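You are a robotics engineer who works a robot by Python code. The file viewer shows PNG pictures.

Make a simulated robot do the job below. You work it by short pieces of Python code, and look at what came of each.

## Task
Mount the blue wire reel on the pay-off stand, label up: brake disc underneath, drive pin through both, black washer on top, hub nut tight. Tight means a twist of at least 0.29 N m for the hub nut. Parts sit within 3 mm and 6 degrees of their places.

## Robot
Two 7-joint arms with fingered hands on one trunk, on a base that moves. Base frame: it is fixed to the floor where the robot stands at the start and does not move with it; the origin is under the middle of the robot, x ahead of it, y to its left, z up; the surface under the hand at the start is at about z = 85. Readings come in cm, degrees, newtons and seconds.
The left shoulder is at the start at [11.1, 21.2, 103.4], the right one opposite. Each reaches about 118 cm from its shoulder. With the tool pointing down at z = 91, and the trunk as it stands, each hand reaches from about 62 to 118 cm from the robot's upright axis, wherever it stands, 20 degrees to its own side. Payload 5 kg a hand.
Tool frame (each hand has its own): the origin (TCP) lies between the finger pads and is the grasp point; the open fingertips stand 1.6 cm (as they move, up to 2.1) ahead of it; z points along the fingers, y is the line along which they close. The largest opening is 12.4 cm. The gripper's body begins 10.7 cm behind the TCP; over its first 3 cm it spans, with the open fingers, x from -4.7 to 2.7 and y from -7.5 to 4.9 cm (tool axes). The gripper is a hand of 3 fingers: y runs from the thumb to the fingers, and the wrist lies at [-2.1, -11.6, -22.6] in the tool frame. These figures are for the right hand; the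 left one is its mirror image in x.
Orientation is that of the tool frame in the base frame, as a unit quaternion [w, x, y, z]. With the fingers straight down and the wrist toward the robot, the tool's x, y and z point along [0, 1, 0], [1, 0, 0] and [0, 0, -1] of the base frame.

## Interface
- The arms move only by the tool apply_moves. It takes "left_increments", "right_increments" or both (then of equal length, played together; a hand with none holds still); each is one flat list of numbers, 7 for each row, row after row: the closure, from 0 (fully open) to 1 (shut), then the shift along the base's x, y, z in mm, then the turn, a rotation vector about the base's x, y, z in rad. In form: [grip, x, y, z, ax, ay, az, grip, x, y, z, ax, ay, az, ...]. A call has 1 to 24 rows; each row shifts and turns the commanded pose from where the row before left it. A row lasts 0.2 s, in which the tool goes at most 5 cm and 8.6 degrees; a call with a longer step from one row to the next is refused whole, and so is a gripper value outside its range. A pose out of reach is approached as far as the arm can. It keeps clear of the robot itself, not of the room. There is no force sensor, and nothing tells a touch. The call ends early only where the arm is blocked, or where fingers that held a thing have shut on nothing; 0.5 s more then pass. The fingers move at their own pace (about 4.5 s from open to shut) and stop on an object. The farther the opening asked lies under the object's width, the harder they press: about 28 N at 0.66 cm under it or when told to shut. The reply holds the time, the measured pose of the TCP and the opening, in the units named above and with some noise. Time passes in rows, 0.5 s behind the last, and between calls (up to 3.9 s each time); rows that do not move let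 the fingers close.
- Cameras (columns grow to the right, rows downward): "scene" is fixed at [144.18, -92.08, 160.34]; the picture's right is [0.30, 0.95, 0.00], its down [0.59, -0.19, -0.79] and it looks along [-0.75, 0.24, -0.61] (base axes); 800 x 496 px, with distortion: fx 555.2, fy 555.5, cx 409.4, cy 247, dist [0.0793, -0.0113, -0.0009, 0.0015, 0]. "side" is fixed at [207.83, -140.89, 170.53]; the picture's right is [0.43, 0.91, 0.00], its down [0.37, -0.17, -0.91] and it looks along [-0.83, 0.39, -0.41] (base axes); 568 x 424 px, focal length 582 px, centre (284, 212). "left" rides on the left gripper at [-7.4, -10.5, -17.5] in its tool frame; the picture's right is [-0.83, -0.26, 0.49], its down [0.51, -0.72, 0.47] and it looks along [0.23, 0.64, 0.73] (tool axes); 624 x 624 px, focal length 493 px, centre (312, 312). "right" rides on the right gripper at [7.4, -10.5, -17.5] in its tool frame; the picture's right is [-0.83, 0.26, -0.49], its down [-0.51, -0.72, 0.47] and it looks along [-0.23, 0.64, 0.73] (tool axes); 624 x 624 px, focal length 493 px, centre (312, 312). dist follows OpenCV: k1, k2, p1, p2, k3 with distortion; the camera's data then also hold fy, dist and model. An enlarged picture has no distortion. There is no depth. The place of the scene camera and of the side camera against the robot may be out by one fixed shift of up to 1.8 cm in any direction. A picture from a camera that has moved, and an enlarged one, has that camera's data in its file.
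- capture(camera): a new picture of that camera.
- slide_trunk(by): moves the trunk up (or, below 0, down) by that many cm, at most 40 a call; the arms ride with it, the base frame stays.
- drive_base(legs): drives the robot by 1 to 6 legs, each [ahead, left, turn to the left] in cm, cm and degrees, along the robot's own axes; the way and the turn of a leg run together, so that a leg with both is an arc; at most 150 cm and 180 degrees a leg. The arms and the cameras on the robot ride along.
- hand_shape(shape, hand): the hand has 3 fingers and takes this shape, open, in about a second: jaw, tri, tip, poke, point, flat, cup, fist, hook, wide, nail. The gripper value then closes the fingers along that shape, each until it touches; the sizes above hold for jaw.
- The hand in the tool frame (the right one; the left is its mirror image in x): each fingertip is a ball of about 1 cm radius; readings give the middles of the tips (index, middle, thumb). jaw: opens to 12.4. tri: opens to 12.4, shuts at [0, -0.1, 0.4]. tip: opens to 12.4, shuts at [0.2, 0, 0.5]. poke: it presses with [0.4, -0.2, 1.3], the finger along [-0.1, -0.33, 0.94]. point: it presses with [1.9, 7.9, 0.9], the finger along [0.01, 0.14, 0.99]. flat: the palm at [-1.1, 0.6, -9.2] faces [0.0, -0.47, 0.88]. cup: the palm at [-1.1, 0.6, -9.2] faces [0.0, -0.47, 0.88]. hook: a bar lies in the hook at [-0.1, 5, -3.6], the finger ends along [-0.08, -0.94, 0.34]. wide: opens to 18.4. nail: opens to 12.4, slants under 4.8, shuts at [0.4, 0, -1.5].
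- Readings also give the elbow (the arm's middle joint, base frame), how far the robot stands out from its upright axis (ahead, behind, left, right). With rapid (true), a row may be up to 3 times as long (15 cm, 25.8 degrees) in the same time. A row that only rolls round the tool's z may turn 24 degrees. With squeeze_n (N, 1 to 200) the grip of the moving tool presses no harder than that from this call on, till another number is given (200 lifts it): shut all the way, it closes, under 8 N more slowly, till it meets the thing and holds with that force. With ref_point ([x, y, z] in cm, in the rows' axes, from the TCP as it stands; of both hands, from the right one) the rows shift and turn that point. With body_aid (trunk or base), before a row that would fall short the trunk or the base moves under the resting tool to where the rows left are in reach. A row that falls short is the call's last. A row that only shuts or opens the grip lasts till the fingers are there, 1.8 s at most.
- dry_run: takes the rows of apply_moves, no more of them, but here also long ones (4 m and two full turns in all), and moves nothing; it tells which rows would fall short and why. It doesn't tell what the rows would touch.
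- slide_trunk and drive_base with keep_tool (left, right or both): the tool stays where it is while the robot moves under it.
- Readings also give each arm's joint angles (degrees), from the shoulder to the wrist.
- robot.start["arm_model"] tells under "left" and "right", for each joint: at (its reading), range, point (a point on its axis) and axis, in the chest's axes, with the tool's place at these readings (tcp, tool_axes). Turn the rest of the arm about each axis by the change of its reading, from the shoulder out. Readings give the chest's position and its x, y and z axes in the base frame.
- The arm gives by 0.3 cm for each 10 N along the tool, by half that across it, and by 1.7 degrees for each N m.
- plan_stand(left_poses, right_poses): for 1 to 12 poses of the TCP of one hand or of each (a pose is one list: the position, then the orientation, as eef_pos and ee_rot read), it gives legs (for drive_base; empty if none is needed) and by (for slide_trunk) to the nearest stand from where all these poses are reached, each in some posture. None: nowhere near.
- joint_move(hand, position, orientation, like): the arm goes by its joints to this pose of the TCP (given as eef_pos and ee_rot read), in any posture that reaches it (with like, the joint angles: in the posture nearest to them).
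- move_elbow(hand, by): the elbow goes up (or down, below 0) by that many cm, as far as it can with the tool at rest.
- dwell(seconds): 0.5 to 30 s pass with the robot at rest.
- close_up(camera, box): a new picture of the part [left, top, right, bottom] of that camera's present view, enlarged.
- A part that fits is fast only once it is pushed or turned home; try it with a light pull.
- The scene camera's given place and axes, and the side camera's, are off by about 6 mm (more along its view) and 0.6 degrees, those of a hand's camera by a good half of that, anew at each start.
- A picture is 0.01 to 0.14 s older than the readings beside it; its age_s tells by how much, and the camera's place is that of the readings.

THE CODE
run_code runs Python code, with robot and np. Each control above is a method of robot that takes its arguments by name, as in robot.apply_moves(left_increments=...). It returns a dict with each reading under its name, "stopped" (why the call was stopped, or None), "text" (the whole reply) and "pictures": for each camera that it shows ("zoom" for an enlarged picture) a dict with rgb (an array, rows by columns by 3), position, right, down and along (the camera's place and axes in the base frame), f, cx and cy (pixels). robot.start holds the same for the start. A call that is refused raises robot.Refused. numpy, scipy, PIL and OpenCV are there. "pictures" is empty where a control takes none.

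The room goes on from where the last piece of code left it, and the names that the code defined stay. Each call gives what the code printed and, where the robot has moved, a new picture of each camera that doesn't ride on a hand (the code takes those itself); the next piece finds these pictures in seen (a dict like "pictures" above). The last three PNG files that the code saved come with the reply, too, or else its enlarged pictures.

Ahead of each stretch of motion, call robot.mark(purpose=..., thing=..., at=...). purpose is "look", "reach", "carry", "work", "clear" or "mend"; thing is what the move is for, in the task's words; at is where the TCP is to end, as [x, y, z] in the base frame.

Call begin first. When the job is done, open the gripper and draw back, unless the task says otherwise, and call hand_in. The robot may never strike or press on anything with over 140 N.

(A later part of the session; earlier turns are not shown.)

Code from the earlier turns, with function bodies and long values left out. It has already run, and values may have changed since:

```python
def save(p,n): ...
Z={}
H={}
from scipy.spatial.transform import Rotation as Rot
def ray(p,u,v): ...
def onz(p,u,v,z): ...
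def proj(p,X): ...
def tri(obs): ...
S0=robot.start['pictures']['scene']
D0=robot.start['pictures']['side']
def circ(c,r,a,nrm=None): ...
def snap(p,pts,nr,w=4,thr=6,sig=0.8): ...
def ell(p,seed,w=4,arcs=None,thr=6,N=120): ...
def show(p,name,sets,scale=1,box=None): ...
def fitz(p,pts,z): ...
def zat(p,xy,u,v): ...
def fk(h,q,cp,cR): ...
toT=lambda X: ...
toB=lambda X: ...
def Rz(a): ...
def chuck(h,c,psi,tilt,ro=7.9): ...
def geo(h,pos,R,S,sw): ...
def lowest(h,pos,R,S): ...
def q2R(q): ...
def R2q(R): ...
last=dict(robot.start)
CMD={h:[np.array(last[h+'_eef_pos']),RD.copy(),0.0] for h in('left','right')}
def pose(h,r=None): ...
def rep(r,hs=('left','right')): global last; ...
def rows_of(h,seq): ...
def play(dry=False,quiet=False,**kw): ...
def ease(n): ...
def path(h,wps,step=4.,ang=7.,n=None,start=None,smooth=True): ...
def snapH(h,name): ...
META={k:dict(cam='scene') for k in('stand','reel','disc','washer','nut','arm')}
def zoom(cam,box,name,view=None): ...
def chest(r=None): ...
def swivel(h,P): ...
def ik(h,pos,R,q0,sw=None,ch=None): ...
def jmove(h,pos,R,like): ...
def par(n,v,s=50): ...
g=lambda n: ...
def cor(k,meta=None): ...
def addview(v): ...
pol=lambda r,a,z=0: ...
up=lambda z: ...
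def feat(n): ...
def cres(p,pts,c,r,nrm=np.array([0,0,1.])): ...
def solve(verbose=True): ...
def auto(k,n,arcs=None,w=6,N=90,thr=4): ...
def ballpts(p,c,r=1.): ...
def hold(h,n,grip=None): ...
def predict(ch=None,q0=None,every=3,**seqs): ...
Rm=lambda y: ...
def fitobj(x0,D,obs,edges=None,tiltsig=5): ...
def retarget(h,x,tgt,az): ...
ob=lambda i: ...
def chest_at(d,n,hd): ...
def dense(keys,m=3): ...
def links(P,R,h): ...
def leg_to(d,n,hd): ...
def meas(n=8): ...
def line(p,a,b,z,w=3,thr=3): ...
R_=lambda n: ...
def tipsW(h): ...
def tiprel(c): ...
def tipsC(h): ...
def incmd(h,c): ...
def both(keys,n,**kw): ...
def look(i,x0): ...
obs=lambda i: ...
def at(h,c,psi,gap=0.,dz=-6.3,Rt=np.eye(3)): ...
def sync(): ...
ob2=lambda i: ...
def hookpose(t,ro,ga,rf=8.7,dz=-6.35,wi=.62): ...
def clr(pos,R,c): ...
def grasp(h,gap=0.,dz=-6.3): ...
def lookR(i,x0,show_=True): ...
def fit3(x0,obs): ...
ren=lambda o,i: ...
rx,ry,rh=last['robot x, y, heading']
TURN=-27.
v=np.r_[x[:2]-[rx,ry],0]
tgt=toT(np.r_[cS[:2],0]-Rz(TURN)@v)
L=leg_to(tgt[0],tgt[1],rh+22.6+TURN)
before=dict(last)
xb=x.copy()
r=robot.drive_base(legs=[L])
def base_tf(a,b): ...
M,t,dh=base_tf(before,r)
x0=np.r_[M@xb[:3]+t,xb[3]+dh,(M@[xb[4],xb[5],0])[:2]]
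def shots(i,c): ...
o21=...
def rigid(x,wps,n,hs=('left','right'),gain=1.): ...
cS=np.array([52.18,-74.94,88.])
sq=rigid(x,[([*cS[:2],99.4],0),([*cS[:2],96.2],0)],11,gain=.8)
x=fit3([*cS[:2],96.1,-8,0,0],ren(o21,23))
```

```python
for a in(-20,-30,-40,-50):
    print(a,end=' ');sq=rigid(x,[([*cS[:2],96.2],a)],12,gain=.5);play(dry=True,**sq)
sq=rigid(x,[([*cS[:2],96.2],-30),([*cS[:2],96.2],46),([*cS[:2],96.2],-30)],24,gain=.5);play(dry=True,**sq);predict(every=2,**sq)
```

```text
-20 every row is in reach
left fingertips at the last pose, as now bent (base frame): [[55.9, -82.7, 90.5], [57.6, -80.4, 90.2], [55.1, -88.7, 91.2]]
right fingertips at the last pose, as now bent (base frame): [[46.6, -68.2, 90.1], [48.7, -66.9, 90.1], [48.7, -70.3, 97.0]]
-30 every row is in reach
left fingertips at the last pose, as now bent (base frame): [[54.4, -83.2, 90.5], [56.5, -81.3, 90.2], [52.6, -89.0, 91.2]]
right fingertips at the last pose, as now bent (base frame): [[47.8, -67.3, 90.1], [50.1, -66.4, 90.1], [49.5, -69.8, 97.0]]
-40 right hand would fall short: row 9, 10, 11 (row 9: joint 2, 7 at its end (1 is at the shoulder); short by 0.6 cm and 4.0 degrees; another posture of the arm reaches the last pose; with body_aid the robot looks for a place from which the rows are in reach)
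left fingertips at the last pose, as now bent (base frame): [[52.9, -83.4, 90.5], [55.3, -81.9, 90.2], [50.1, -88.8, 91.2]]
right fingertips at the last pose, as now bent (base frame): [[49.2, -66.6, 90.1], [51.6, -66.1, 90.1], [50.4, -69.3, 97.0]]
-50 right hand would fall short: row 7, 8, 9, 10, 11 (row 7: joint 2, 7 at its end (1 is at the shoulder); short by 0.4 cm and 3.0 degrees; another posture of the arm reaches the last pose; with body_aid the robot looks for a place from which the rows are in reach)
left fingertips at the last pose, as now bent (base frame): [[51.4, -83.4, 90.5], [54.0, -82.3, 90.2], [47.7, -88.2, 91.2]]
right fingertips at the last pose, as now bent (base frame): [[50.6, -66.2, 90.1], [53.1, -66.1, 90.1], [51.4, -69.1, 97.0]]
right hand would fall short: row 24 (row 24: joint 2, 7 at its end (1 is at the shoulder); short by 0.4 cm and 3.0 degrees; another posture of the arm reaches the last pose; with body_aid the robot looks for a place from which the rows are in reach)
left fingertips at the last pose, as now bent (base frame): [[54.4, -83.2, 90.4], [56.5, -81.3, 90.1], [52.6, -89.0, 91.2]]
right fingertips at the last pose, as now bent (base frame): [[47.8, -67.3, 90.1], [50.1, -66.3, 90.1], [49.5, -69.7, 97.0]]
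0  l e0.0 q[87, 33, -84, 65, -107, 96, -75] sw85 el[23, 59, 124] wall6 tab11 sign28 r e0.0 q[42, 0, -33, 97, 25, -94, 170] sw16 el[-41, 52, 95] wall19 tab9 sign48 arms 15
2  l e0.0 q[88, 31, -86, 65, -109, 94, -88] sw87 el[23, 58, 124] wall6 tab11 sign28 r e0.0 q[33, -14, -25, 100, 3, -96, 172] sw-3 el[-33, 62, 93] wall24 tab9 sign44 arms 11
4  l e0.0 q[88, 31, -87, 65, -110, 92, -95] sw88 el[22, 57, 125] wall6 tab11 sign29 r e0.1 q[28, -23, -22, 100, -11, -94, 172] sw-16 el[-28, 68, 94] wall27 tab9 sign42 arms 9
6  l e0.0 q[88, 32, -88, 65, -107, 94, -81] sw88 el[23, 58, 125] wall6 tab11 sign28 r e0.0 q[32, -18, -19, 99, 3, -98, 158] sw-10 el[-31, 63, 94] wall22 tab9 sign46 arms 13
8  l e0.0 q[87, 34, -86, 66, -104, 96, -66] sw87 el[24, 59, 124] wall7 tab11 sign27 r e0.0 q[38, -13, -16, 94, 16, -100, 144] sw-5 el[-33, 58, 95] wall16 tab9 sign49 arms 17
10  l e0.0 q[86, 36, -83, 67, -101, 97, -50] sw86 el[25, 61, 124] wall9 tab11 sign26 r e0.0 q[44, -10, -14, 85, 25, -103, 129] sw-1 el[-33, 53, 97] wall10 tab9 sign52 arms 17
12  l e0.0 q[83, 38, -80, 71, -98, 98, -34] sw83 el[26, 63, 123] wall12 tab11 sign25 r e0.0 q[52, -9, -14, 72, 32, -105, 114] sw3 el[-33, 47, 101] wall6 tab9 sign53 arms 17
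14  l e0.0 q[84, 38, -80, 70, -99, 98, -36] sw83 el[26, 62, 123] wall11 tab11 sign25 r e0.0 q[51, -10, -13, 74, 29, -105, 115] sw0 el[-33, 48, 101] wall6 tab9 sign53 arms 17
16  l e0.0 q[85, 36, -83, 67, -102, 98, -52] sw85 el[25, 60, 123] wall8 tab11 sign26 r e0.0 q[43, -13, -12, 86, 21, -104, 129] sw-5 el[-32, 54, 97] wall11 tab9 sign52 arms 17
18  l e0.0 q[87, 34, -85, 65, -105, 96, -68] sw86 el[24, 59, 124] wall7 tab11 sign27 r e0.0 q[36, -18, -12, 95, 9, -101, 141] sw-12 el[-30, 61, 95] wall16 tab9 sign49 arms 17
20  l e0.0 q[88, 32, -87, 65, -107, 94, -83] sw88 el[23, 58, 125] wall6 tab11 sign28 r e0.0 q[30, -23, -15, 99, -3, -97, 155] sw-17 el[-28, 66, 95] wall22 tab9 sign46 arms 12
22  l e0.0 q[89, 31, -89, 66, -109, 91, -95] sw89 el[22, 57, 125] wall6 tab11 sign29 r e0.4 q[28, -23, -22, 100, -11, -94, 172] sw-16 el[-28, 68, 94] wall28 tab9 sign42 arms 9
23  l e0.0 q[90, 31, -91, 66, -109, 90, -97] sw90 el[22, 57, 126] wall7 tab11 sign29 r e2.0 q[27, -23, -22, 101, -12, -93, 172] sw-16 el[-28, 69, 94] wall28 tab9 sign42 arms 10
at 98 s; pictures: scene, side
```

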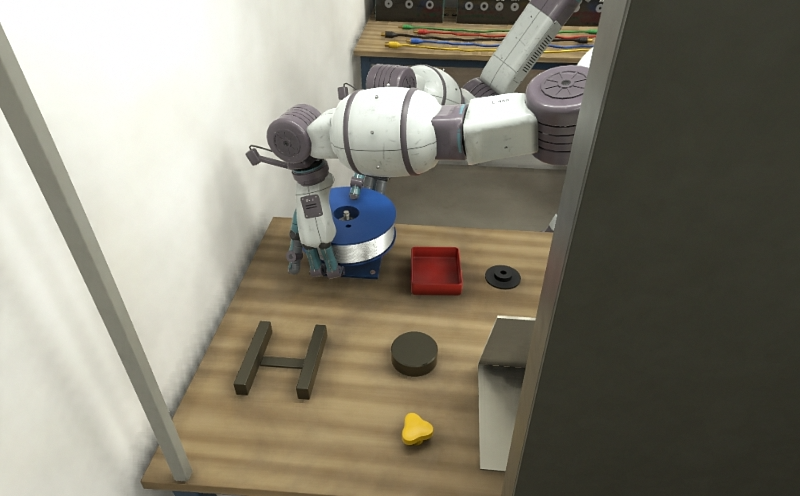

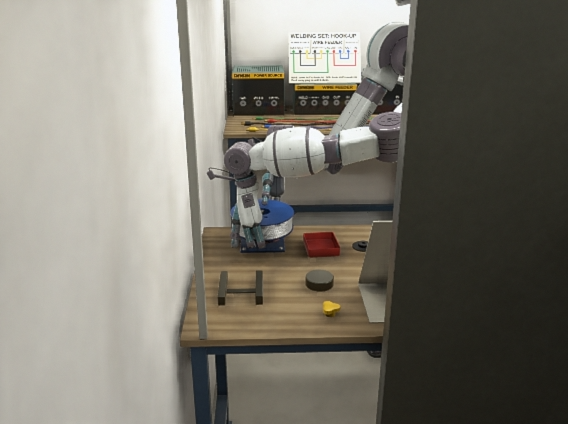

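```python
robot.mark(purpose='work',thing='blue wire reel',at=[48.9,-68.8,93.5])
sq=rigid(x,[([*cS[:2],96.2],-26.5)],8,gain=.5);r=play(**sq)
if not r['stopped']:
    sq=dict(left=path('left',[(CMD['left'][0]-up(.9),CMD['left'][1],0),(CMD['left'][0]-up(1.9),CMD['left'][1],0)],n=7),
            right=path('right',[(CMD['right'][0]-up(.7),CMD['right'][1],1),(CMD['right'][0]-up(1.3),CMD['right'][1],1)],n=7))
    sq['right']=[(p,R,1 if i<4 else .58) for i,(p,R,_) in enumerate(sq['right'])]
    play(**sq)
shots(24,np.r_[cS[:2],95.7])
o24=[('c24','top',[(300,110)]),('c24','bore',None),('c24','hole',None),('c24','bot',[(0,100)]),('s24','top',[(305,100)]),('s24','bot',[(10,100)]),('r24','top',[(165,215)]),('r24','bore',[(40,260)]),('r24','hole',None),('r24','bot',[(225,275)])]
x=fit3([cS[0]+.05,cS[1]+.15,95.65,-34.5,-2.2,1],o24);tiprel(x[:3])
```

```text
t 100.5 stopped: None | chest [34.12, 0.17, 135.86]
   ["left joints allow a turn about the tool's z of: [70.0, -50.0]", "right joints allow a turn about the tool's z of: [0.0, -320.0]"]
  left [ 52.37 -79.08  90.45] err [ 0.16  0.25 -0.77] [1.88 1.28 0.53] w 4.0 elbowT [ 22.  57. 124.] 
     q [87.0, 30.5, -86.1, 63.7, -109.6, 92.6, -96.5] tips [[-1.26, 4.21, -2.03], [1.48, 4.72, -1.12], [-6.17, 5.93, -5.08]]
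  right [ 48.56 -68.61  94.28] err [ 0.07  0.13 -0.29] [-1.25  0.06  0.54] w 5.89 elbowT [-29.  69.  94.] 
     q [27.3, -22.4, -22.3, 100.1, -10.5, -92.8, 172.2] tips [[0.9, 4.52, 0.58], [-1.65, 4.61, 0.57], [0.01, -3.11, 0.32]]
t 103.0 stopped: None | chest [34.08, 0.35, 135.86]
   ["left joints allow a turn about the tool's z of: [70.0, -50.0]", "right joints allow a turn about the tool's z of: [0.0, -310.0]"]
  left [ 52.13 -79.14  89.25] err [-0.08  0.19 -0.07] [1.08 0.74 0.22] w 3.99 elbowT [ 22.  57. 124.] 
     q [86.3, 30.0, -86.6, 63.0, -110.5, 91.3, -96.3] tips [[-1.26, 4.21, -2.03], [1.48, 4.72, -1.12], [-6.18, 5.97, -5.11]]
  right [ 48.81 -68.49  93.12] err [ 0.32  0.25 -0.15] [-0.54 -0.05  0.58] w 7.7 elbowT [-28.  69.  94.] 
     q [26.9, -22.6, -22.0, 99.0, -10.7, -91.9, 172.2] tips [[0.78, 4.82, 0.56], [-1.64, 4.9, 0.49], [0.04, -5.02, 0.32]]
fit [ 52.28 -74.69  95.49 -35.59  -3.47   2.53] rms 0.11
fit [ 52.28 -74.69  95.49 -35.59  -3.48   2.54] rms 0.11
hand cam: fit [ 52.28 -74.53  95.27 -35.73  -3.33   2.44] rms 0.84
left r [ 8.85  7.79 14.41] az [-51.36 -32.61 -63.14] dz [-6.74 -7.14 -6.03]
right r [8.63 8.76 4.78] az [145.4  129.41 145.82] dz [-7.02 -6.98  2.07]
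at 103 s; pictures: scene, side, o_c24.png, o_s24.png, o_r24.png
```

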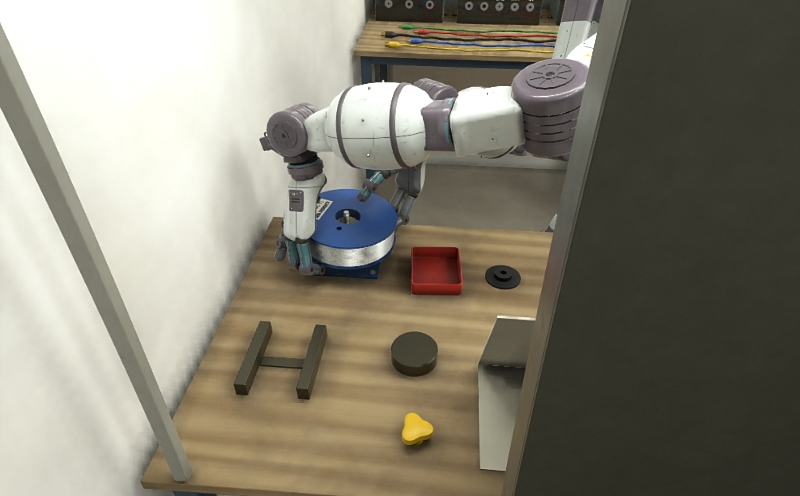

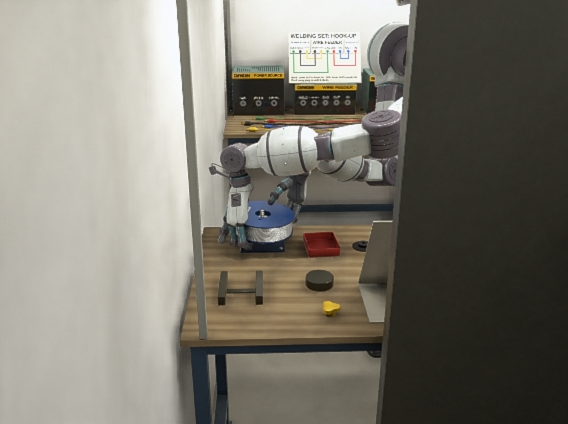

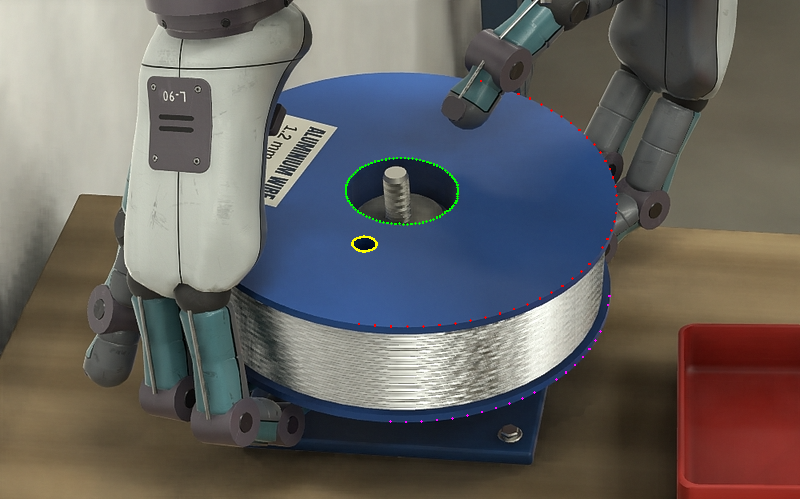

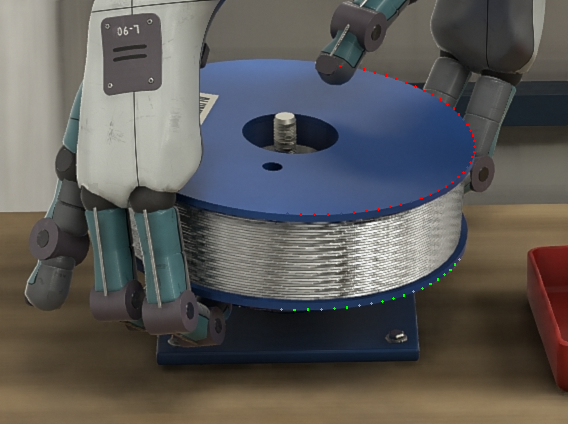

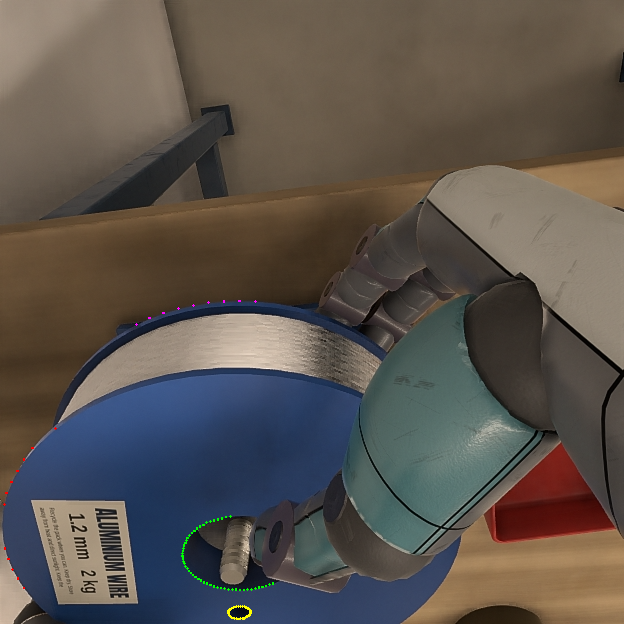

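```python
BASE={'left':(CMD['left'][0]+up(1.9),CMD['left'][1].copy()),'right':(CMD['right'][0]+up(1.3),CMD['right'][1].copy())}
C0=np.r_[cS[:2],0]
def Pq(h,d,gap,dz,yo=0):
    p,R=BASE[h];u=pol(1,-42-22.6+(0 if h=='left' else 180))
    if yo: m=p+R@[-.4,4.6,.5];p=m+Rz(yo)@(p-m);R=Rz(yo)@R
    return C0+Rz(d)@(p+u*gap+up(dz)-C0),Rz(d)@R
D=[0,2]+list(72*ease(13))[1:]+[72,72,72,72,72]
sq={'left':[],'right':[]}
for i,d in enumerate(D):
    f=d/72;k=[1,.8,.5,.2,0][i-14] if i>=14 else 1;kg=[.8,.5,.25,.05,0][i-14] if i>=14 else (.6 if i==0 else 1)
    sq['left'].append((*Pq('left',d,.15+1.15*kg,-.1+k*(-1.75-.65*f)),0))
    sq['right'].append((*Pq('right',d,.3*kg,-.0+k*(-1.6+.7*f),10*f),.58))
predict(every=4,**sq)
if play(dry=True,**sq): play(**sq)
shots(25,np.r_[cS[:2],96])
o25=[('c25','top',[(130,250),(330,10)]),('c25','bore',[(90,270)]),('c25','hole',None),('c25','bot',[(100,170)]),('s25','top',[(110,230)]),('s25','bot',[(100,170)]),('r25','top',[(165,215)]),('r25','bore',[(40,260)]),('r25','bot',[(225,275)])]
x=fit3([cS[0],cS[1],96,-35.5,-1,.7],o25);tiprel(x[:3])
```

```text
0  l e0.0 q[87, 29, -87, 62, -111, 90, -97] sw88 el[21, 57, 124] wall6 tab9 sign29 r e0.0 q[27, -23, -21, 99, -11, -92, 172] sw-16 el[-28, 69, 94] wall28 tab7 sign42 arms 9
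4  l e0.0 q[87, 31, -87, 61, -107, 93, -80] sw88 el[22, 58, 124] wall5 tab9 sign28 r e0.0 q[33, -16, -17, 97, 8, -97, 152] sw-9 el[-32, 62, 94] wall20 tab7 sign47 arms 15
8  l e0.0 q[85, 35, -85, 64, -102, 95, -56] sw87 el[24, 60, 123] wall8 tab9 sign26 r e0.0 q[44, -10, -14, 84, 25, -103, 126] sw-1 el[-34, 53, 97] wall10 tab8 sign52 arms 18
12  l e0.0 q[82, 39, -81, 70, -98, 96, -31] sw84 el[27, 64, 122] wall13 tab9 sign24 r e0.0 q[58, -8, -16, 62, 35, -106, 100] sw6 el[-32, 44, 104] wall4 tab8 sign54 arms 18
16  l e0.0 q[82, 39, -80, 71, -97, 96, -28] sw84 el[27, 64, 122] wall13 tab10 sign24 r e0.0 q[60, -8, -17, 59, 36, -106, 97] sw7 el[-32, 43, 106] wall3 tab8 sign54 arms 17
18  l e0.0 q[83, 39, -79, 72, -97, 97, -27] sw83 el[27, 64, 123] wall13 tab11 sign24 r e0.0 q[60, -8, -16, 59, 36, -107, 98] sw7 el[-32, 43, 106] wall3 tab9 sign54 arms 16
every row is in reach
left fingertips at the last pose, as now bent (base frame): [[61.2, -74.7, 90.3], [59.9, -72.2, 90.0], [66.5, -77.8, 91.0]]
right fingertips at the last pose, as now bent (base frame): [[44.1, -77.1, 89.8], [43.3, -74.8, 89.8], [47.6, -75.5, 98.9]]
t 107.3 stopped: None | chest [34.23, 0.09, 135.92]
   ["left joints allow a turn about the tool's z of: [130.0, -210.0]", "right joints allow a turn about the tool's z of: [40.0, -160.0]"]
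  left [ 56.94 -76.15  90.36] err [ 0.42  0.1  -0.76] [-0.88  1.86  0.53] w 3.99 elbowT [ 27.  65. 121.] 
     q [79.7, 40.3, -75.2, 72.6, -98.7, 97.1, -27.6] tips [[-1.2, 4.44, -1.8], [1.47, 4.97, -1.07], [-6.21, 5.9, -5.18]]
  right [ 45.2  -76.26  94.29] err [ 0.01  0.   -0.28] [ 0.06 -0.78  0.03] w 8.07 elbowT [-39.  38. 109.] 
     q [65.7, 3.5, -40.9, 59.4, 62.9, -95.4, 106.7] tips [[0.77, 5.19, 0.52], [-1.57, 5.39, 0.53], [0.04, -5.02, 0.32]]
fit [ 51.92 -74.67  95.57 -36.49  -3.53   0.59] rms 0.68
fit [ 51.93 -74.67  95.56 -36.27  -3.57   0.65] rms 0.64
hand cam: fit [ 52.29 -74.41  95.47 -36.27  -4.16  -1.64] rms 0.86
left r [ 9.67  8.75 15.22] az [22.04 38.59  9.73] dz [-6.05 -6.33 -4.99]
right r [8.54 8.89 4.57] az [-139.28 -154.58 -143.67] dz [-6.24 -6.35  3.18]
at 107 s; pictures: scene, side, o_c25.png, o_s25.png, o_r25.png
```

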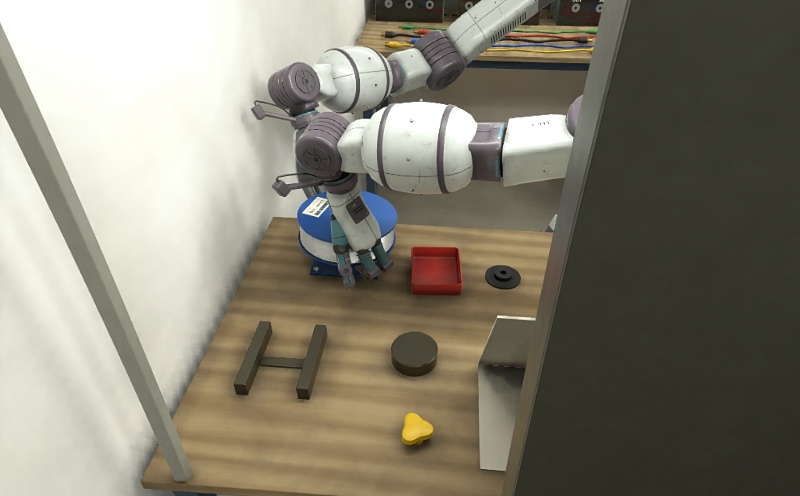

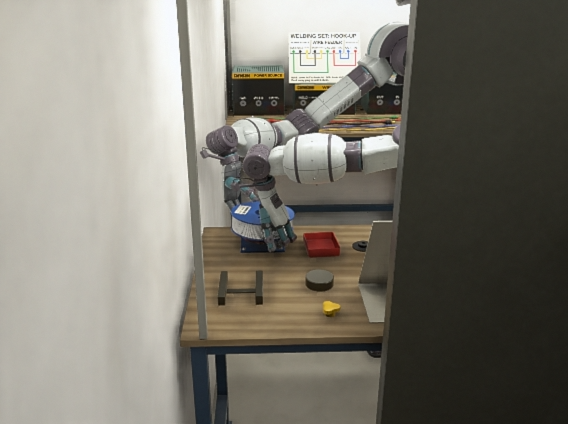

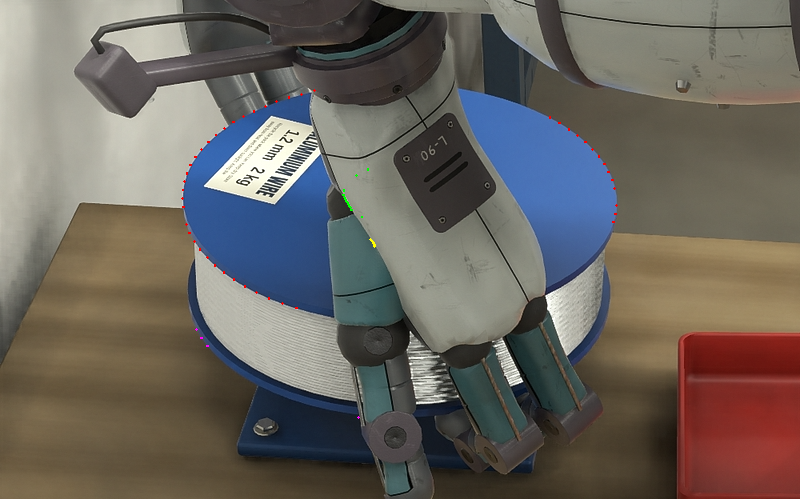

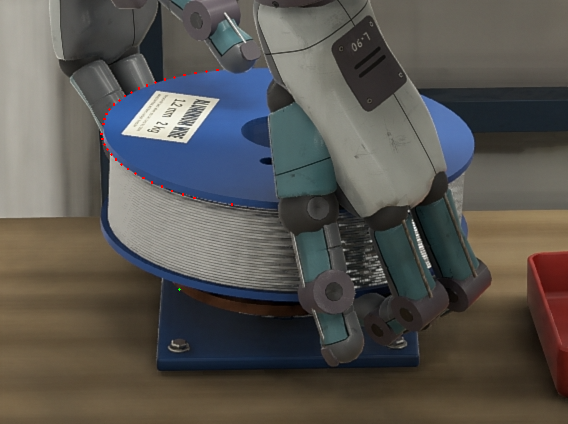

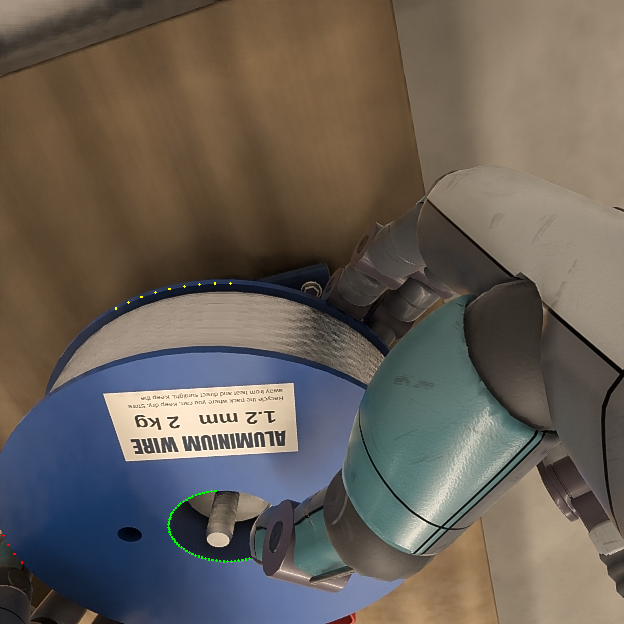

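```python
pl=Pq('left',72,-.35,-.1)
play(right=hold('right',2,1.0),left=path('left',[(*pl,0)],n=2),squeeze_n=14)
shots(26,np.r_[cS[:2],96])
o26=[('c26','top',[(170,250),(310,10)]),('c26','bot',[(110,170),(0,25)]),('s26','top',[(170,240),(335,10)]),('s26','bot',[(100,170)]),('s26','bore',[(130,230)]),('r26','top',[(205,300)]),('r26','bore',[(40,260)]),('r26','hole',None),('r26','bot',[(225,275)])]
x=fit3([52.2,-74.7,95.6,-35.6,-3.5,1.5],o26);tiprel(x[:3])
```

```text
t 108.3 stopped: None | chest [34.22, 0.26, 135.95]
   ["left joints allow a turn about the tool's z of: [130.0, -210.0]", "right joints allow a turn about the tool's z of: [40.0, -160.0]"]
  left [ 56.52 -76.08  90.31] err [ 0.5   0.24 -0.81] [-0.81  1.79  0.41] w 3.96 elbowT [ 27.  65. 121.] 
     q [79.6, 39.9, -75.3, 72.4, -98.7, 97.1, -27.5] tips [[-1.14, 4.11, -1.94], [1.41, 4.6, -1.31], [-6.21, 5.9, -5.18]]
  right [ 45.57 -76.03  94.49] err [ 0.38  0.23 -0.08] [ 0.08 -1.08  0.2 ] w 8.07 elbowT [-39.  38. 109.] 
     q [65.7, 3.4, -40.8, 59.2, 63.0, -95.3, 106.6] tips [[0.92, 5.92, 0.46], [-1.63, 5.82, 0.59], [-0.01, -4.13, 0.3]]
fit [ 51.84 -74.66  95.65 -35.6   -3.76  -2.3 ] rms 0.37
fit [ 51.84 -74.66  95.65 -35.6   -3.76  -2.3 ] rms 0.37
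hand cam: fit [ 52.03 -74.6   95.45 -36.41  -3.81  -2.49] rms 0.54
left r [ 9.16  8.29 14.88] az [21.69 38.31  9.61] dz [-5.9  -6.1  -5.12]
right r [8.35 8.53 4.48] az [-138.85 -156.2  -145.9 ] dz [-6.79 -6.67  2.5 ]
at 109 s; pictures: scene, side, o_c26.png, o_s26.png, o_r26.png
```

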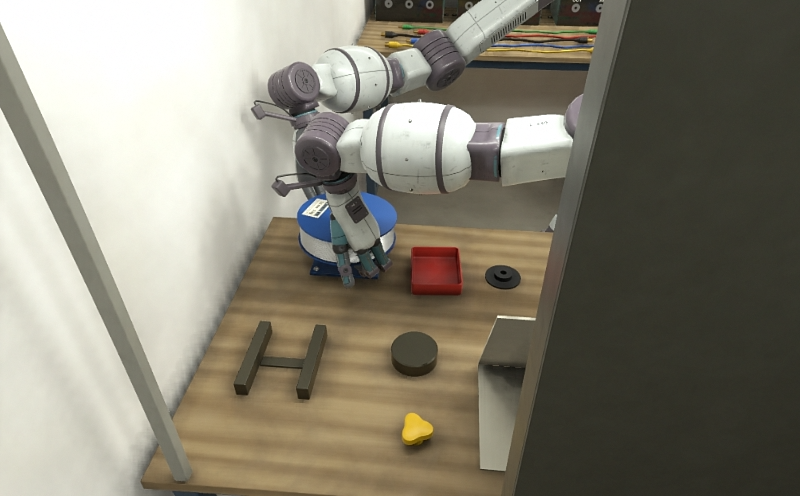

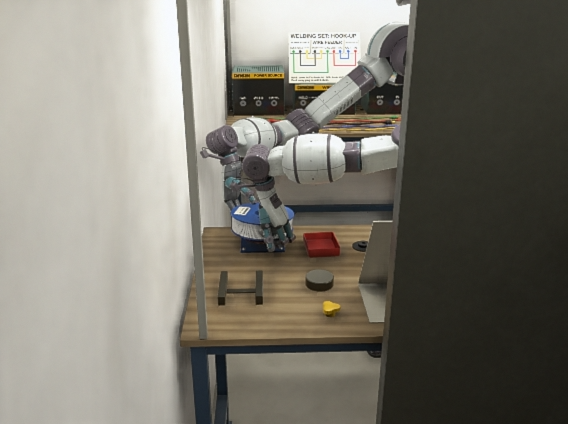

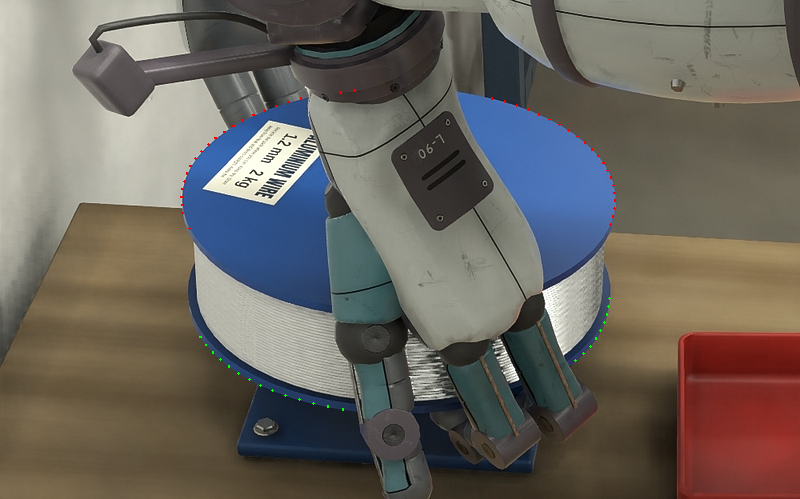

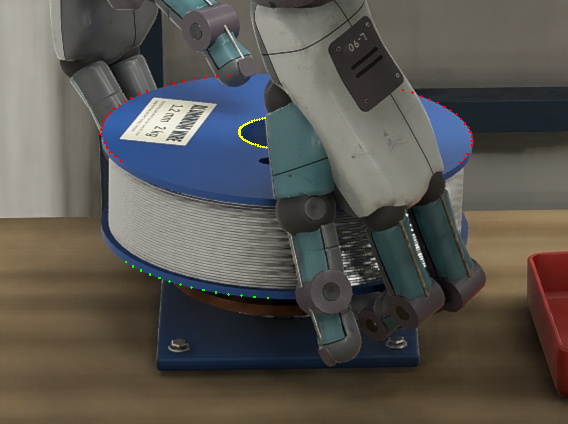

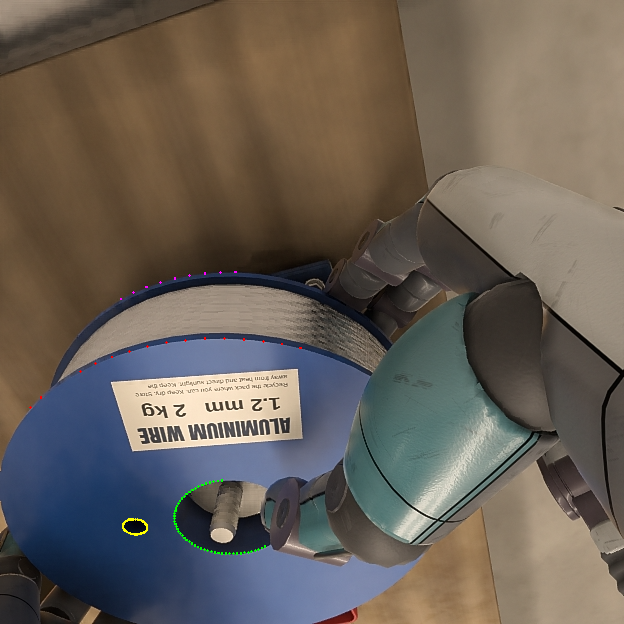

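```python
play(right=hold('right',3,1.0),squeeze_n=24)
shots(27,np.r_[cS[:2],96])
x=fit3([52.0,-74.7,95.7,-36,-3.5,-1],ren(o26,27));tiprel(x[:3])
```

```text
t 110.6 stopped: None | chest [34.15, 0.12, 135.87]
   ["right joints allow a turn about the tool's z of: [40.0, -160.0]"]
  right [ 45.28 -76.32  94.37] err [ 0.09 -0.06 -0.2 ] [ 0.19 -1.2   0.05] w 6.46 elbowT [-39.  38. 109.] 
     q [65.6, 3.5, -40.7, 59.2, 63.1, -95.3, 106.5] tips [[0.89, 5.2, 0.59], [-1.59, 5.4, 0.49], [0.07, -2.24, 0.21]]
fit [ 52.03 -74.69  95.7  -36.    -3.78  -1.16] rms 0.2
fit [ 52.03 -74.69  95.7  -36.    -3.78  -1.16] rms 0.19
hand cam: fit [ 51.95 -74.52  95.52 -36.23  -3.84  -1.19] rms 0.49
left r [ 9.14  8.03 14.71] az [20.98 38.29  8.89] dz [-6.16 -6.63 -5.39]
right r [8.47 8.92 5.85] az [-138.31 -154.51 -143.22] dz [-6.36 -6.42  0.63]
at 111 s; pictures: scene, side, o_c27.png, o_s27.png, o_r27.png
```

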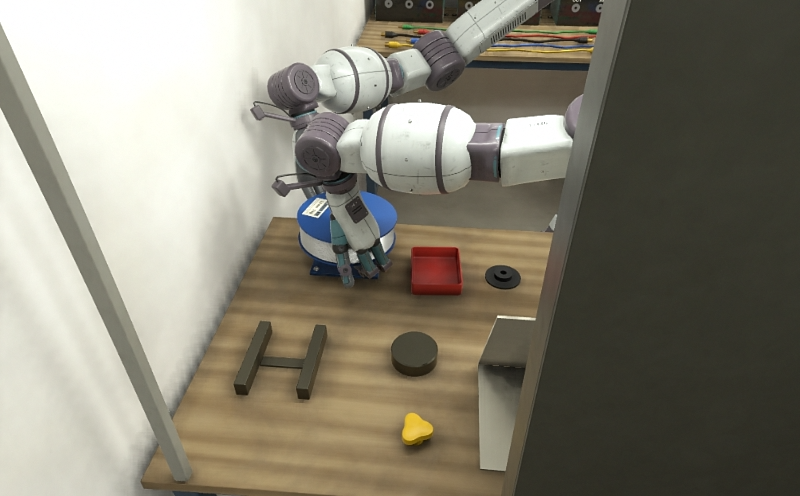

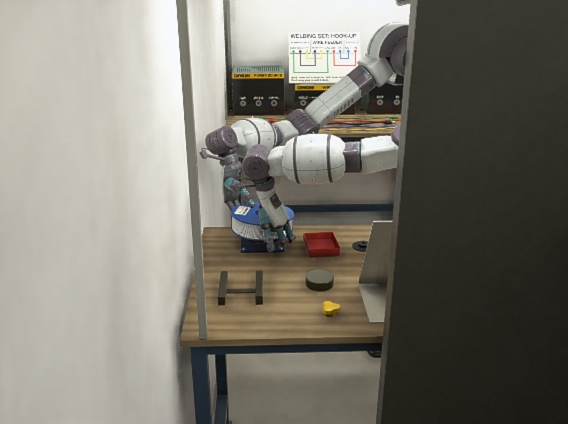

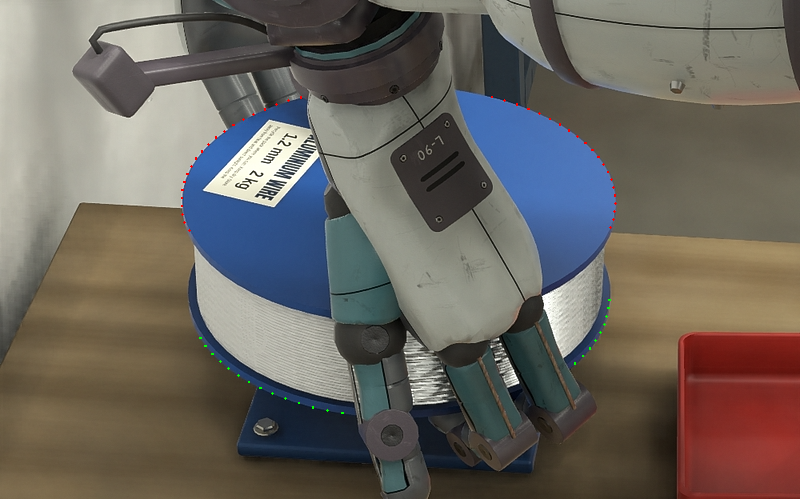

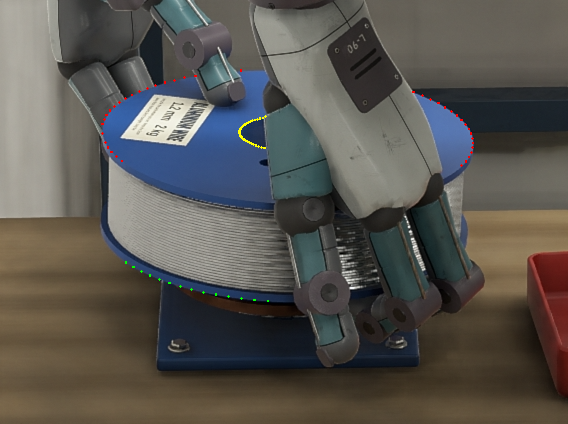

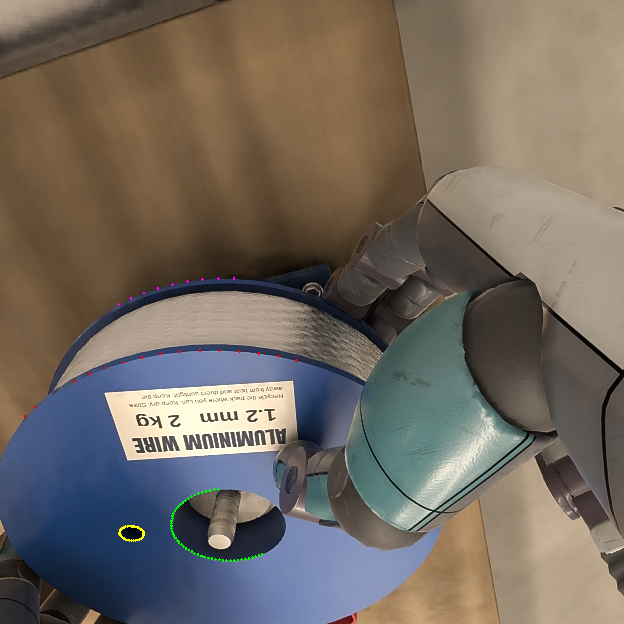

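```python
sq=rigid(x,[([*cS[:2],96.3],-18),([*cS[:2],96.3],-77.0)],17,gain=.75)
if play(dry=True,**sq): play(**sq)
shots(28,np.r_[cS[:2],96.2])
o28=[('c28','top',[(300,110)]),('c28','bore',None),('c28','hole',None),('c28','bot',[(0,100)]),('s28','top',[(305,100)]),('s28','bot',[(10,100)]),('r28','top',[(165,300)]),('r28','bore',[(40,260)]),('r28','hole',None),('r28','bot',[(225,275)])]
x=fit3([*cS[:2],96.2,-113,0,0],o28);tiprel(x[:3])
```

```text
every row is in reach
left fingertips at the last pose, as now bent (base frame): [[54.1, -83.0, 90.8], [56.2, -81.2, 90.6], [52.1, -88.7, 91.3]]
right fingertips at the last pose, as now bent (base frame): [[48.0, -67.2, 90.0], [50.2, -65.9, 90.1], [49.7, -69.5, 97.1]]
t 114.5 stopped: None | chest [34.11, 0.1, 135.89]
   ["left joints allow a turn about the tool's z of: [60.0, -50.0]", "right joints allow a turn about the tool's z of: [0.0, -360.0]"]
  left [ 52.   -78.98  90.59] err [ 0.3   0.09 -0.99] [ 1.8   1.62 -0.18] w 4.0 elbowT [ 21.  56. 124.] 
     q [87.6, 29.0, -87.6, 62.8, -110.4, 93.4, -101.6] tips [[-1.21, 4.25, -2.03], [1.34, 4.71, -1.31], [-6.21, 5.9, -5.18]]
  right [ 49.2  -68.39  95.  ] err [ 0.03  0.21 -0.2 ] [-0.96 -0.4   0.53] w 6.35 elbowT [-31.  66.  94.] 
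     q [29.7, -19.0, -23.2, 100.4, -1.6, -95.0, 172.2] tips [[0.89, 5.2, 0.59], [-1.59, 5.4, 0.49], [0.2, -2.45, 0.18]]
fit [  52.31  -74.83   96.34 -113.32   -0.09    0.98] rms 0.11
fit [  52.31  -74.83   96.34 -113.32   -0.09    0.98] rms 0.11
hand cam: fit [  52.37  -74.71   96.3  -113.28   -0.14    1.12] rms 0.53
left r [ 8.63  7.8  14.16] az [-54.26 -36.36 -67.82] dz [-6.35 -6.49 -5.82]
right r [8.68 9.24 5.98] az [142.3  126.72 141.12] dz [-6.39 -6.33  0.81]
at 115 s; pictures: scene, side, o_c28.png, o_s28.png, o_r28.png
```

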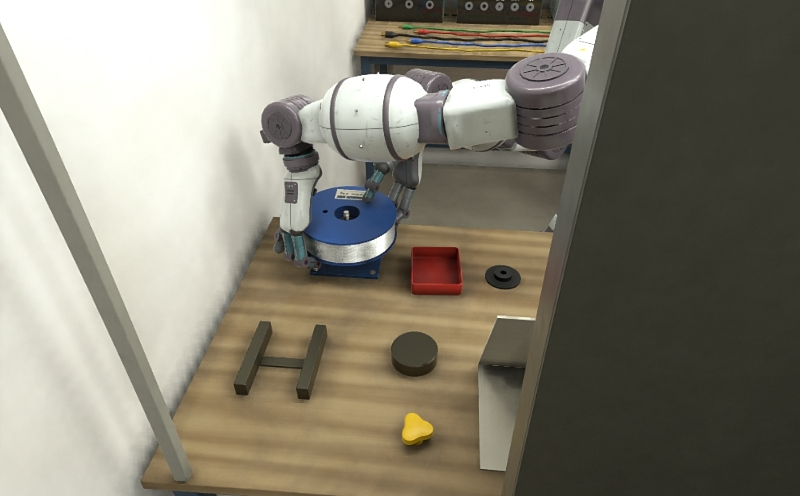

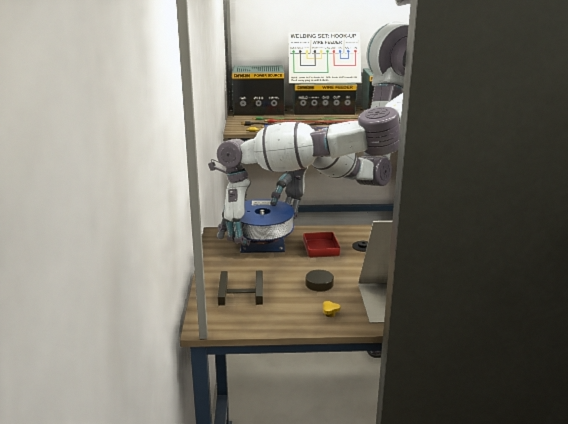

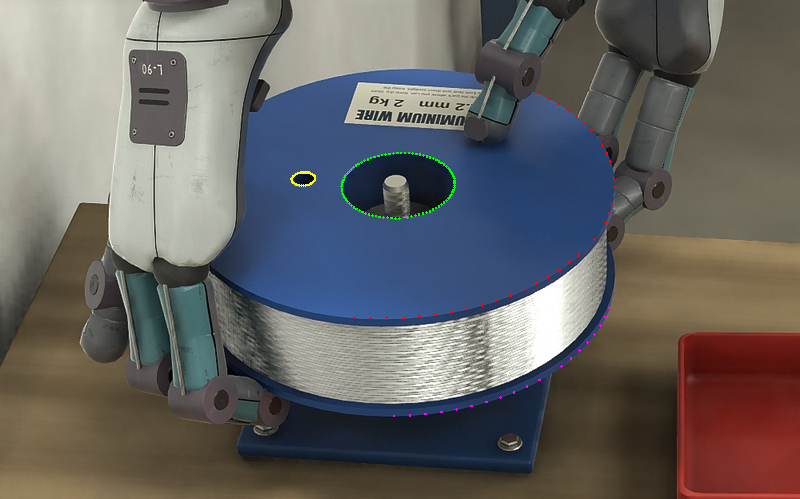

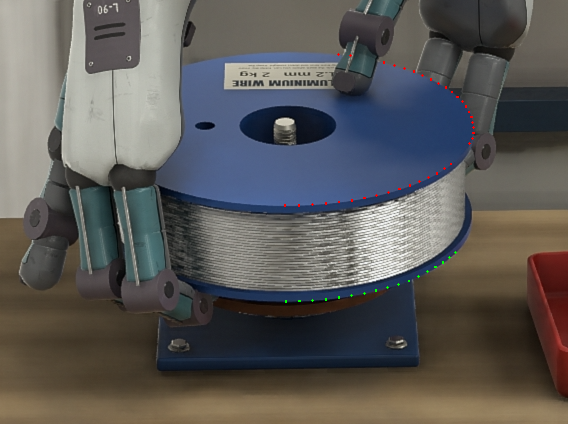

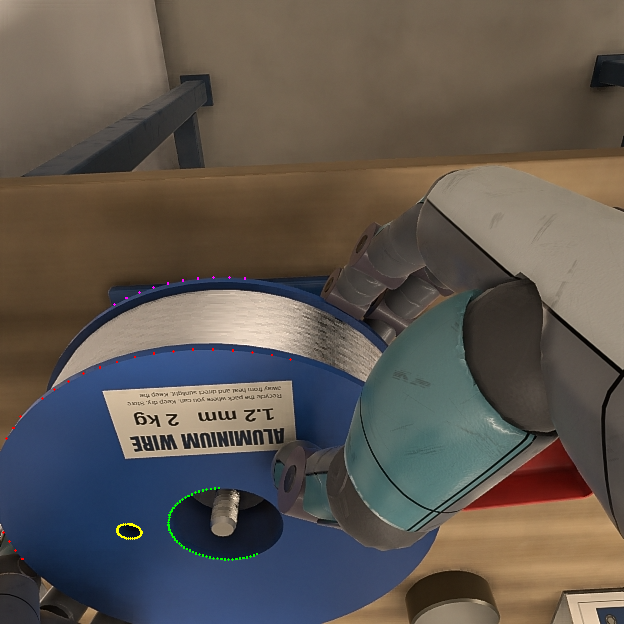

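```python
robot.mark(purpose='carry',thing='blue wire reel',at=[49.1,-68.7,92.8])
sq=rigid(x,[([*cS[:2],96.0],0),([*cS[:2],93.95],0)],9,gain=.8)
play(**sq)
shots(29,np.r_[cS[:2],94.2])
x=fit3([*cS[:2],94.15,-113,0,0],ren(o28,29));tiprel(x[:3])
```

```text
t 116.7 stopped: None | chest [34.09, 0.13, 135.95]
   ["left joints allow a turn about the tool's z of: [60.0, -50.0]", "right joints allow a turn about the tool's z of: [10.0, -360.0]"]
  left [ 52.   -78.98  88.42] err [ 0.36  0.19 -0.76] [ 1.84  1.51 -0.03] w 4.0 elbowT [ 21.  56. 123.] 
     q [86.6, 27.7, -88.3, 60.5, -111.3, 92.3, -101.7] tips [[-1.21, 4.25, -2.03], [1.39, 4.59, -1.13], [-6.21, 5.9, -5.18]]
  right [ 49.07 -68.52  92.64] err [ 0.02  0.19 -0.13] [-1.21 -0.28  0.19] w 6.31 elbowT [-31.  67.  93.] 
     q [28.6, -18.2, -22.8, 99.2, -0.7, -92.2, 172.1] tips [[0.89, 5.13, 0.48], [-1.54, 5.25, 0.5], [0.11, -2.43, 0.22]]
fit [  52.13  -74.84   94.21 -113.02   -0.09    0.07] rms 0.14
fit [  52.13  -74.84   94.21 -112.98   -0.1     0.08] rms 0.14
hand cam: fit [  52.39  -74.71   94.05 -112.06   -0.98   -1.61] rms 1.13
left r [ 8.67  7.68 14.15] az [-52.97 -34.74 -67.01] dz [-6.37 -6.55 -5.88]
right r [8.58 8.99 5.84] az [142.15 126.46 140.6 ] dz [-6.53 -6.42  0.56]
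at 117 s; pictures: scene, side, o_c29.png, o_s29.png, o_r29.png
```

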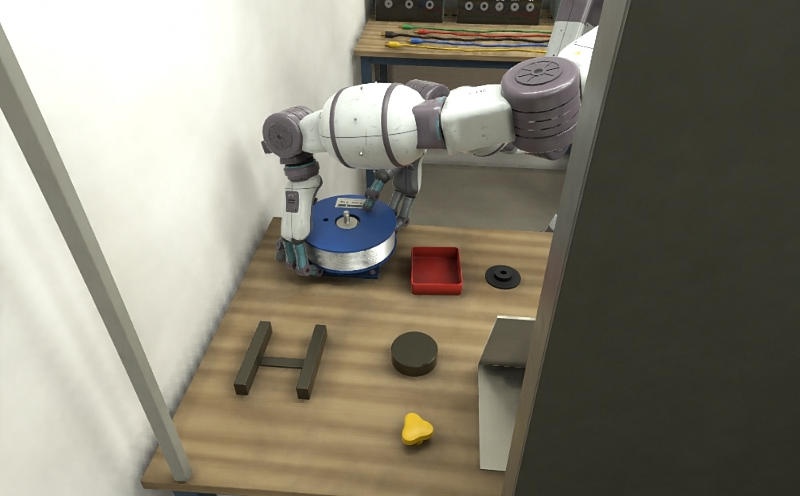

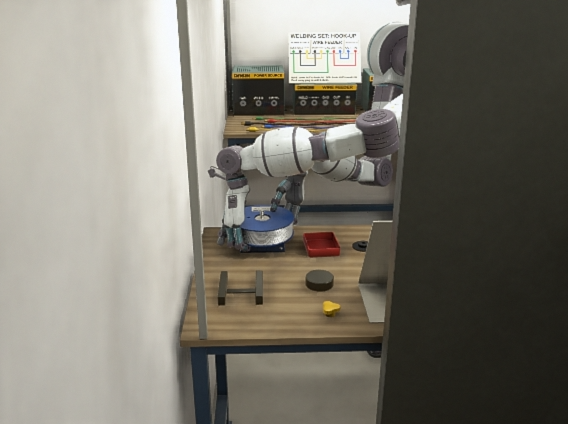

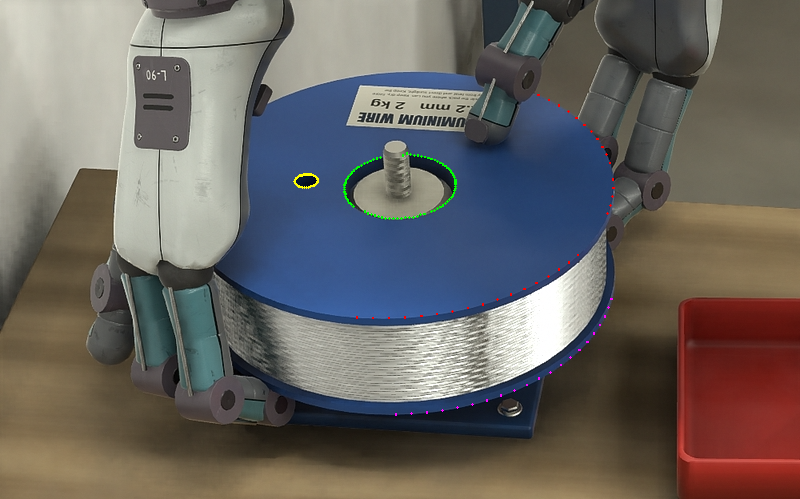

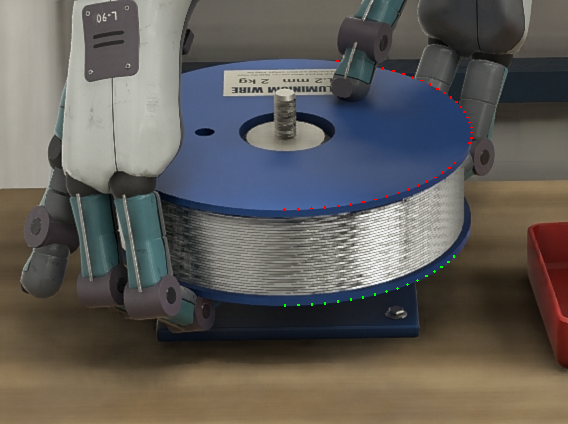

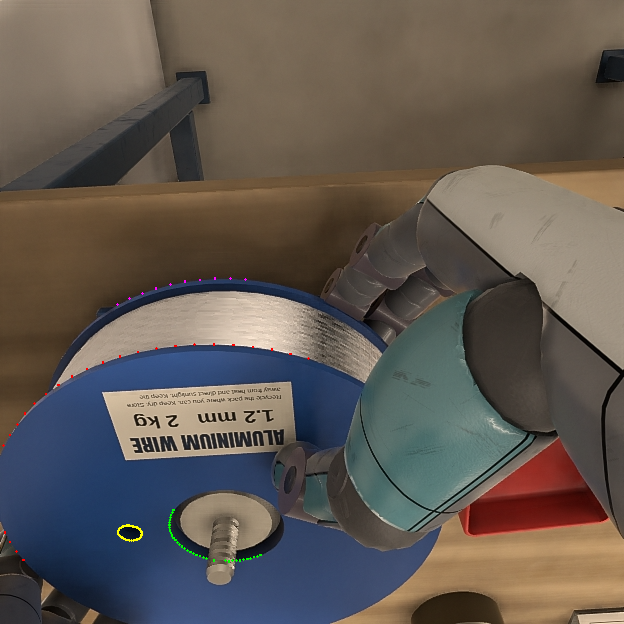

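```python
dirT=lambda a:pol(1,a-22.6)
pL,RL,_=CMD['left'];pR,RR,_=CMD['right']
parkR=toB([-15,31,97])
robot.mark(purpose='clear',thing='blue wire reel',at=[float(v) for v in parkR])
a=pL-up(.85)+dirT(-30)*.5;b=pL-up(.8)+dirT(-12)*4.6
l=path('left',[(a,RL,0)],n=4)+path('left',[(b,RL,0),(b+up(3)+dirT(0)*.7,RL,0),(b+up(13)+dirT(30)*1.5,RL,0)],n=14,step=1.3,start=[a,RL,0])
a=pR-up(.4);b=a+dirT(145)*4
r_=[(p,R,.57) for p,R,_ in path('right',[(a,RR,.57)],n=4)]+path('right',[(b,RR,.57),(parkR,RR,.57)],n=14,step=1.3,start=[a,RR,.57])
sq=dict(left=l,right=r_);predict(**sq)
if play(dry=True,**sq): play(**sq)
shots(30,np.r_[cS[:2],94.2])
x=fit3([*cS[:2],94.2,-113,0,0],[o for o in ren(o28,30) if o[0][0]!='r'])
```

```text
0  l e0.0 q[87, 28, -90, 62, -112, 92, -99] sw89 el[21, 56, 124] wall6 tab9 sign30 r e0.0 q[29, -19, -22, 99, -1, -93, 172] sw-11 el[-30, 66, 93] wall26 tab7 sign42 arms 8
3  l e0.0 q[87, 28, -90, 61, -113, 91, -100] sw89 el[20, 55, 124] wall6 tab8 sign30 r e0.0 q[29, -19, -22, 98, -1, -93, 172] sw-11 el[-31, 66, 93] wall26 tab7 sign42 arms 8
6  l e0.0 q[88, 28, -91, 57, -111, 89, -103] sw91 el[20, 55, 124] wall5 tab8 sign30 r e0.0 q[25, -16, -23, 105, 0, -96, 172] sw-10 el[-33, 68, 92] wall28 tab7 sign45 arms 14
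9  l e0.0 q[90, 29, -91, 57, -111, 91, -105] sw91 el[21, 56, 126] wall5 tab11 sign30 r e0.0 q[22, -15, -20, 113, 1, -100, 168] sw-11 el[-35, 70, 91] wall29 tab99 sign50 arms 21
12  l e0.0 q[93, 30, -90, 60, -110, 94, -105] sw90 el[22, 56, 128] wall5 tab15 sign31 r e0.0 q[19, -12, -17, 120, 3, -104, 166] sw-11 el[-38, 71, 90] wall29 tab99 sign56 arms 28
15  l e0.0 q[95, 32, -90, 63, -109, 97, -105] sw90 el[23, 57, 130] wall6 tab20 sign31 r e0.0 q[18, -9, -14, 127, 7, -108, 164] sw-9 el[-41, 71, 89] wall30 tab99 sign61 arms 34
17  l e0.0 q[96, 32, -90, 63, -108, 98, -105] sw90 el[24, 57, 131] wall6 tab21 sign31 r e0.0 q[17, -8, -12, 129, 9, -110, 164] sw-7 el[-42, 71, 89] wall30 tab99 sign64 arms 37
every row is in reach
left fingertips at the last pose, as now bent (base frame): [[59.4, -85.5, 100.6], [61.4, -83.7, 100.5], [57.4, -91.3, 101.1]]
right fingertips at the last pose, as now bent (base frame): [[28.4, -54.1, 91.9], [30.5, -52.8, 92.0], [29.9, -56.4, 99.0]]
t 121.5 stopped: None | chest [34.03, 0.35, 135.9]
   ["left joints allow a turn about the tool's z of: [60.0, -50.0]", "right joints allow a turn about the tool's z of: [20.0, -360.0]"]
  left [ 57.11 -81.27 101.05] err [ 0.2   0.32 -0.33] [1.   0.71 0.19] w 4.0 elbowT [ 23.  57. 130.] 
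     q [94.5, 31.9, -86.6, 62.3, -109.3, 99.2, -106.2] tips [[-1.21, 4.25, -2.03], [1.57, 4.56, -1.17], [-6.21, 5.9, -5.18]]
  right [ 29.66 -55.12  96.85] err [ 0.19  0.4  -0.15] [-0.7   0.03  0.24] w 7.93 elbowT [-48.  69.  88.] 
     q [18.2, -0.7, -16.2, 129.3, 14.4, -107.3, 171.6] tips [[0.73, 4.88, 0.4], [-1.64, 4.91, 0.46], [0.01, -5.09, 0.36]]
fit [  52.15  -74.84   94.22 -113.12   -0.1     0.08] rms 0.13
fit [  52.15  -74.84   94.22 -113.09   -0.11    0.08] rms 0.13
at 121 s; pictures: scene, side, r30.png, o_c30.png, o_s30.png
```

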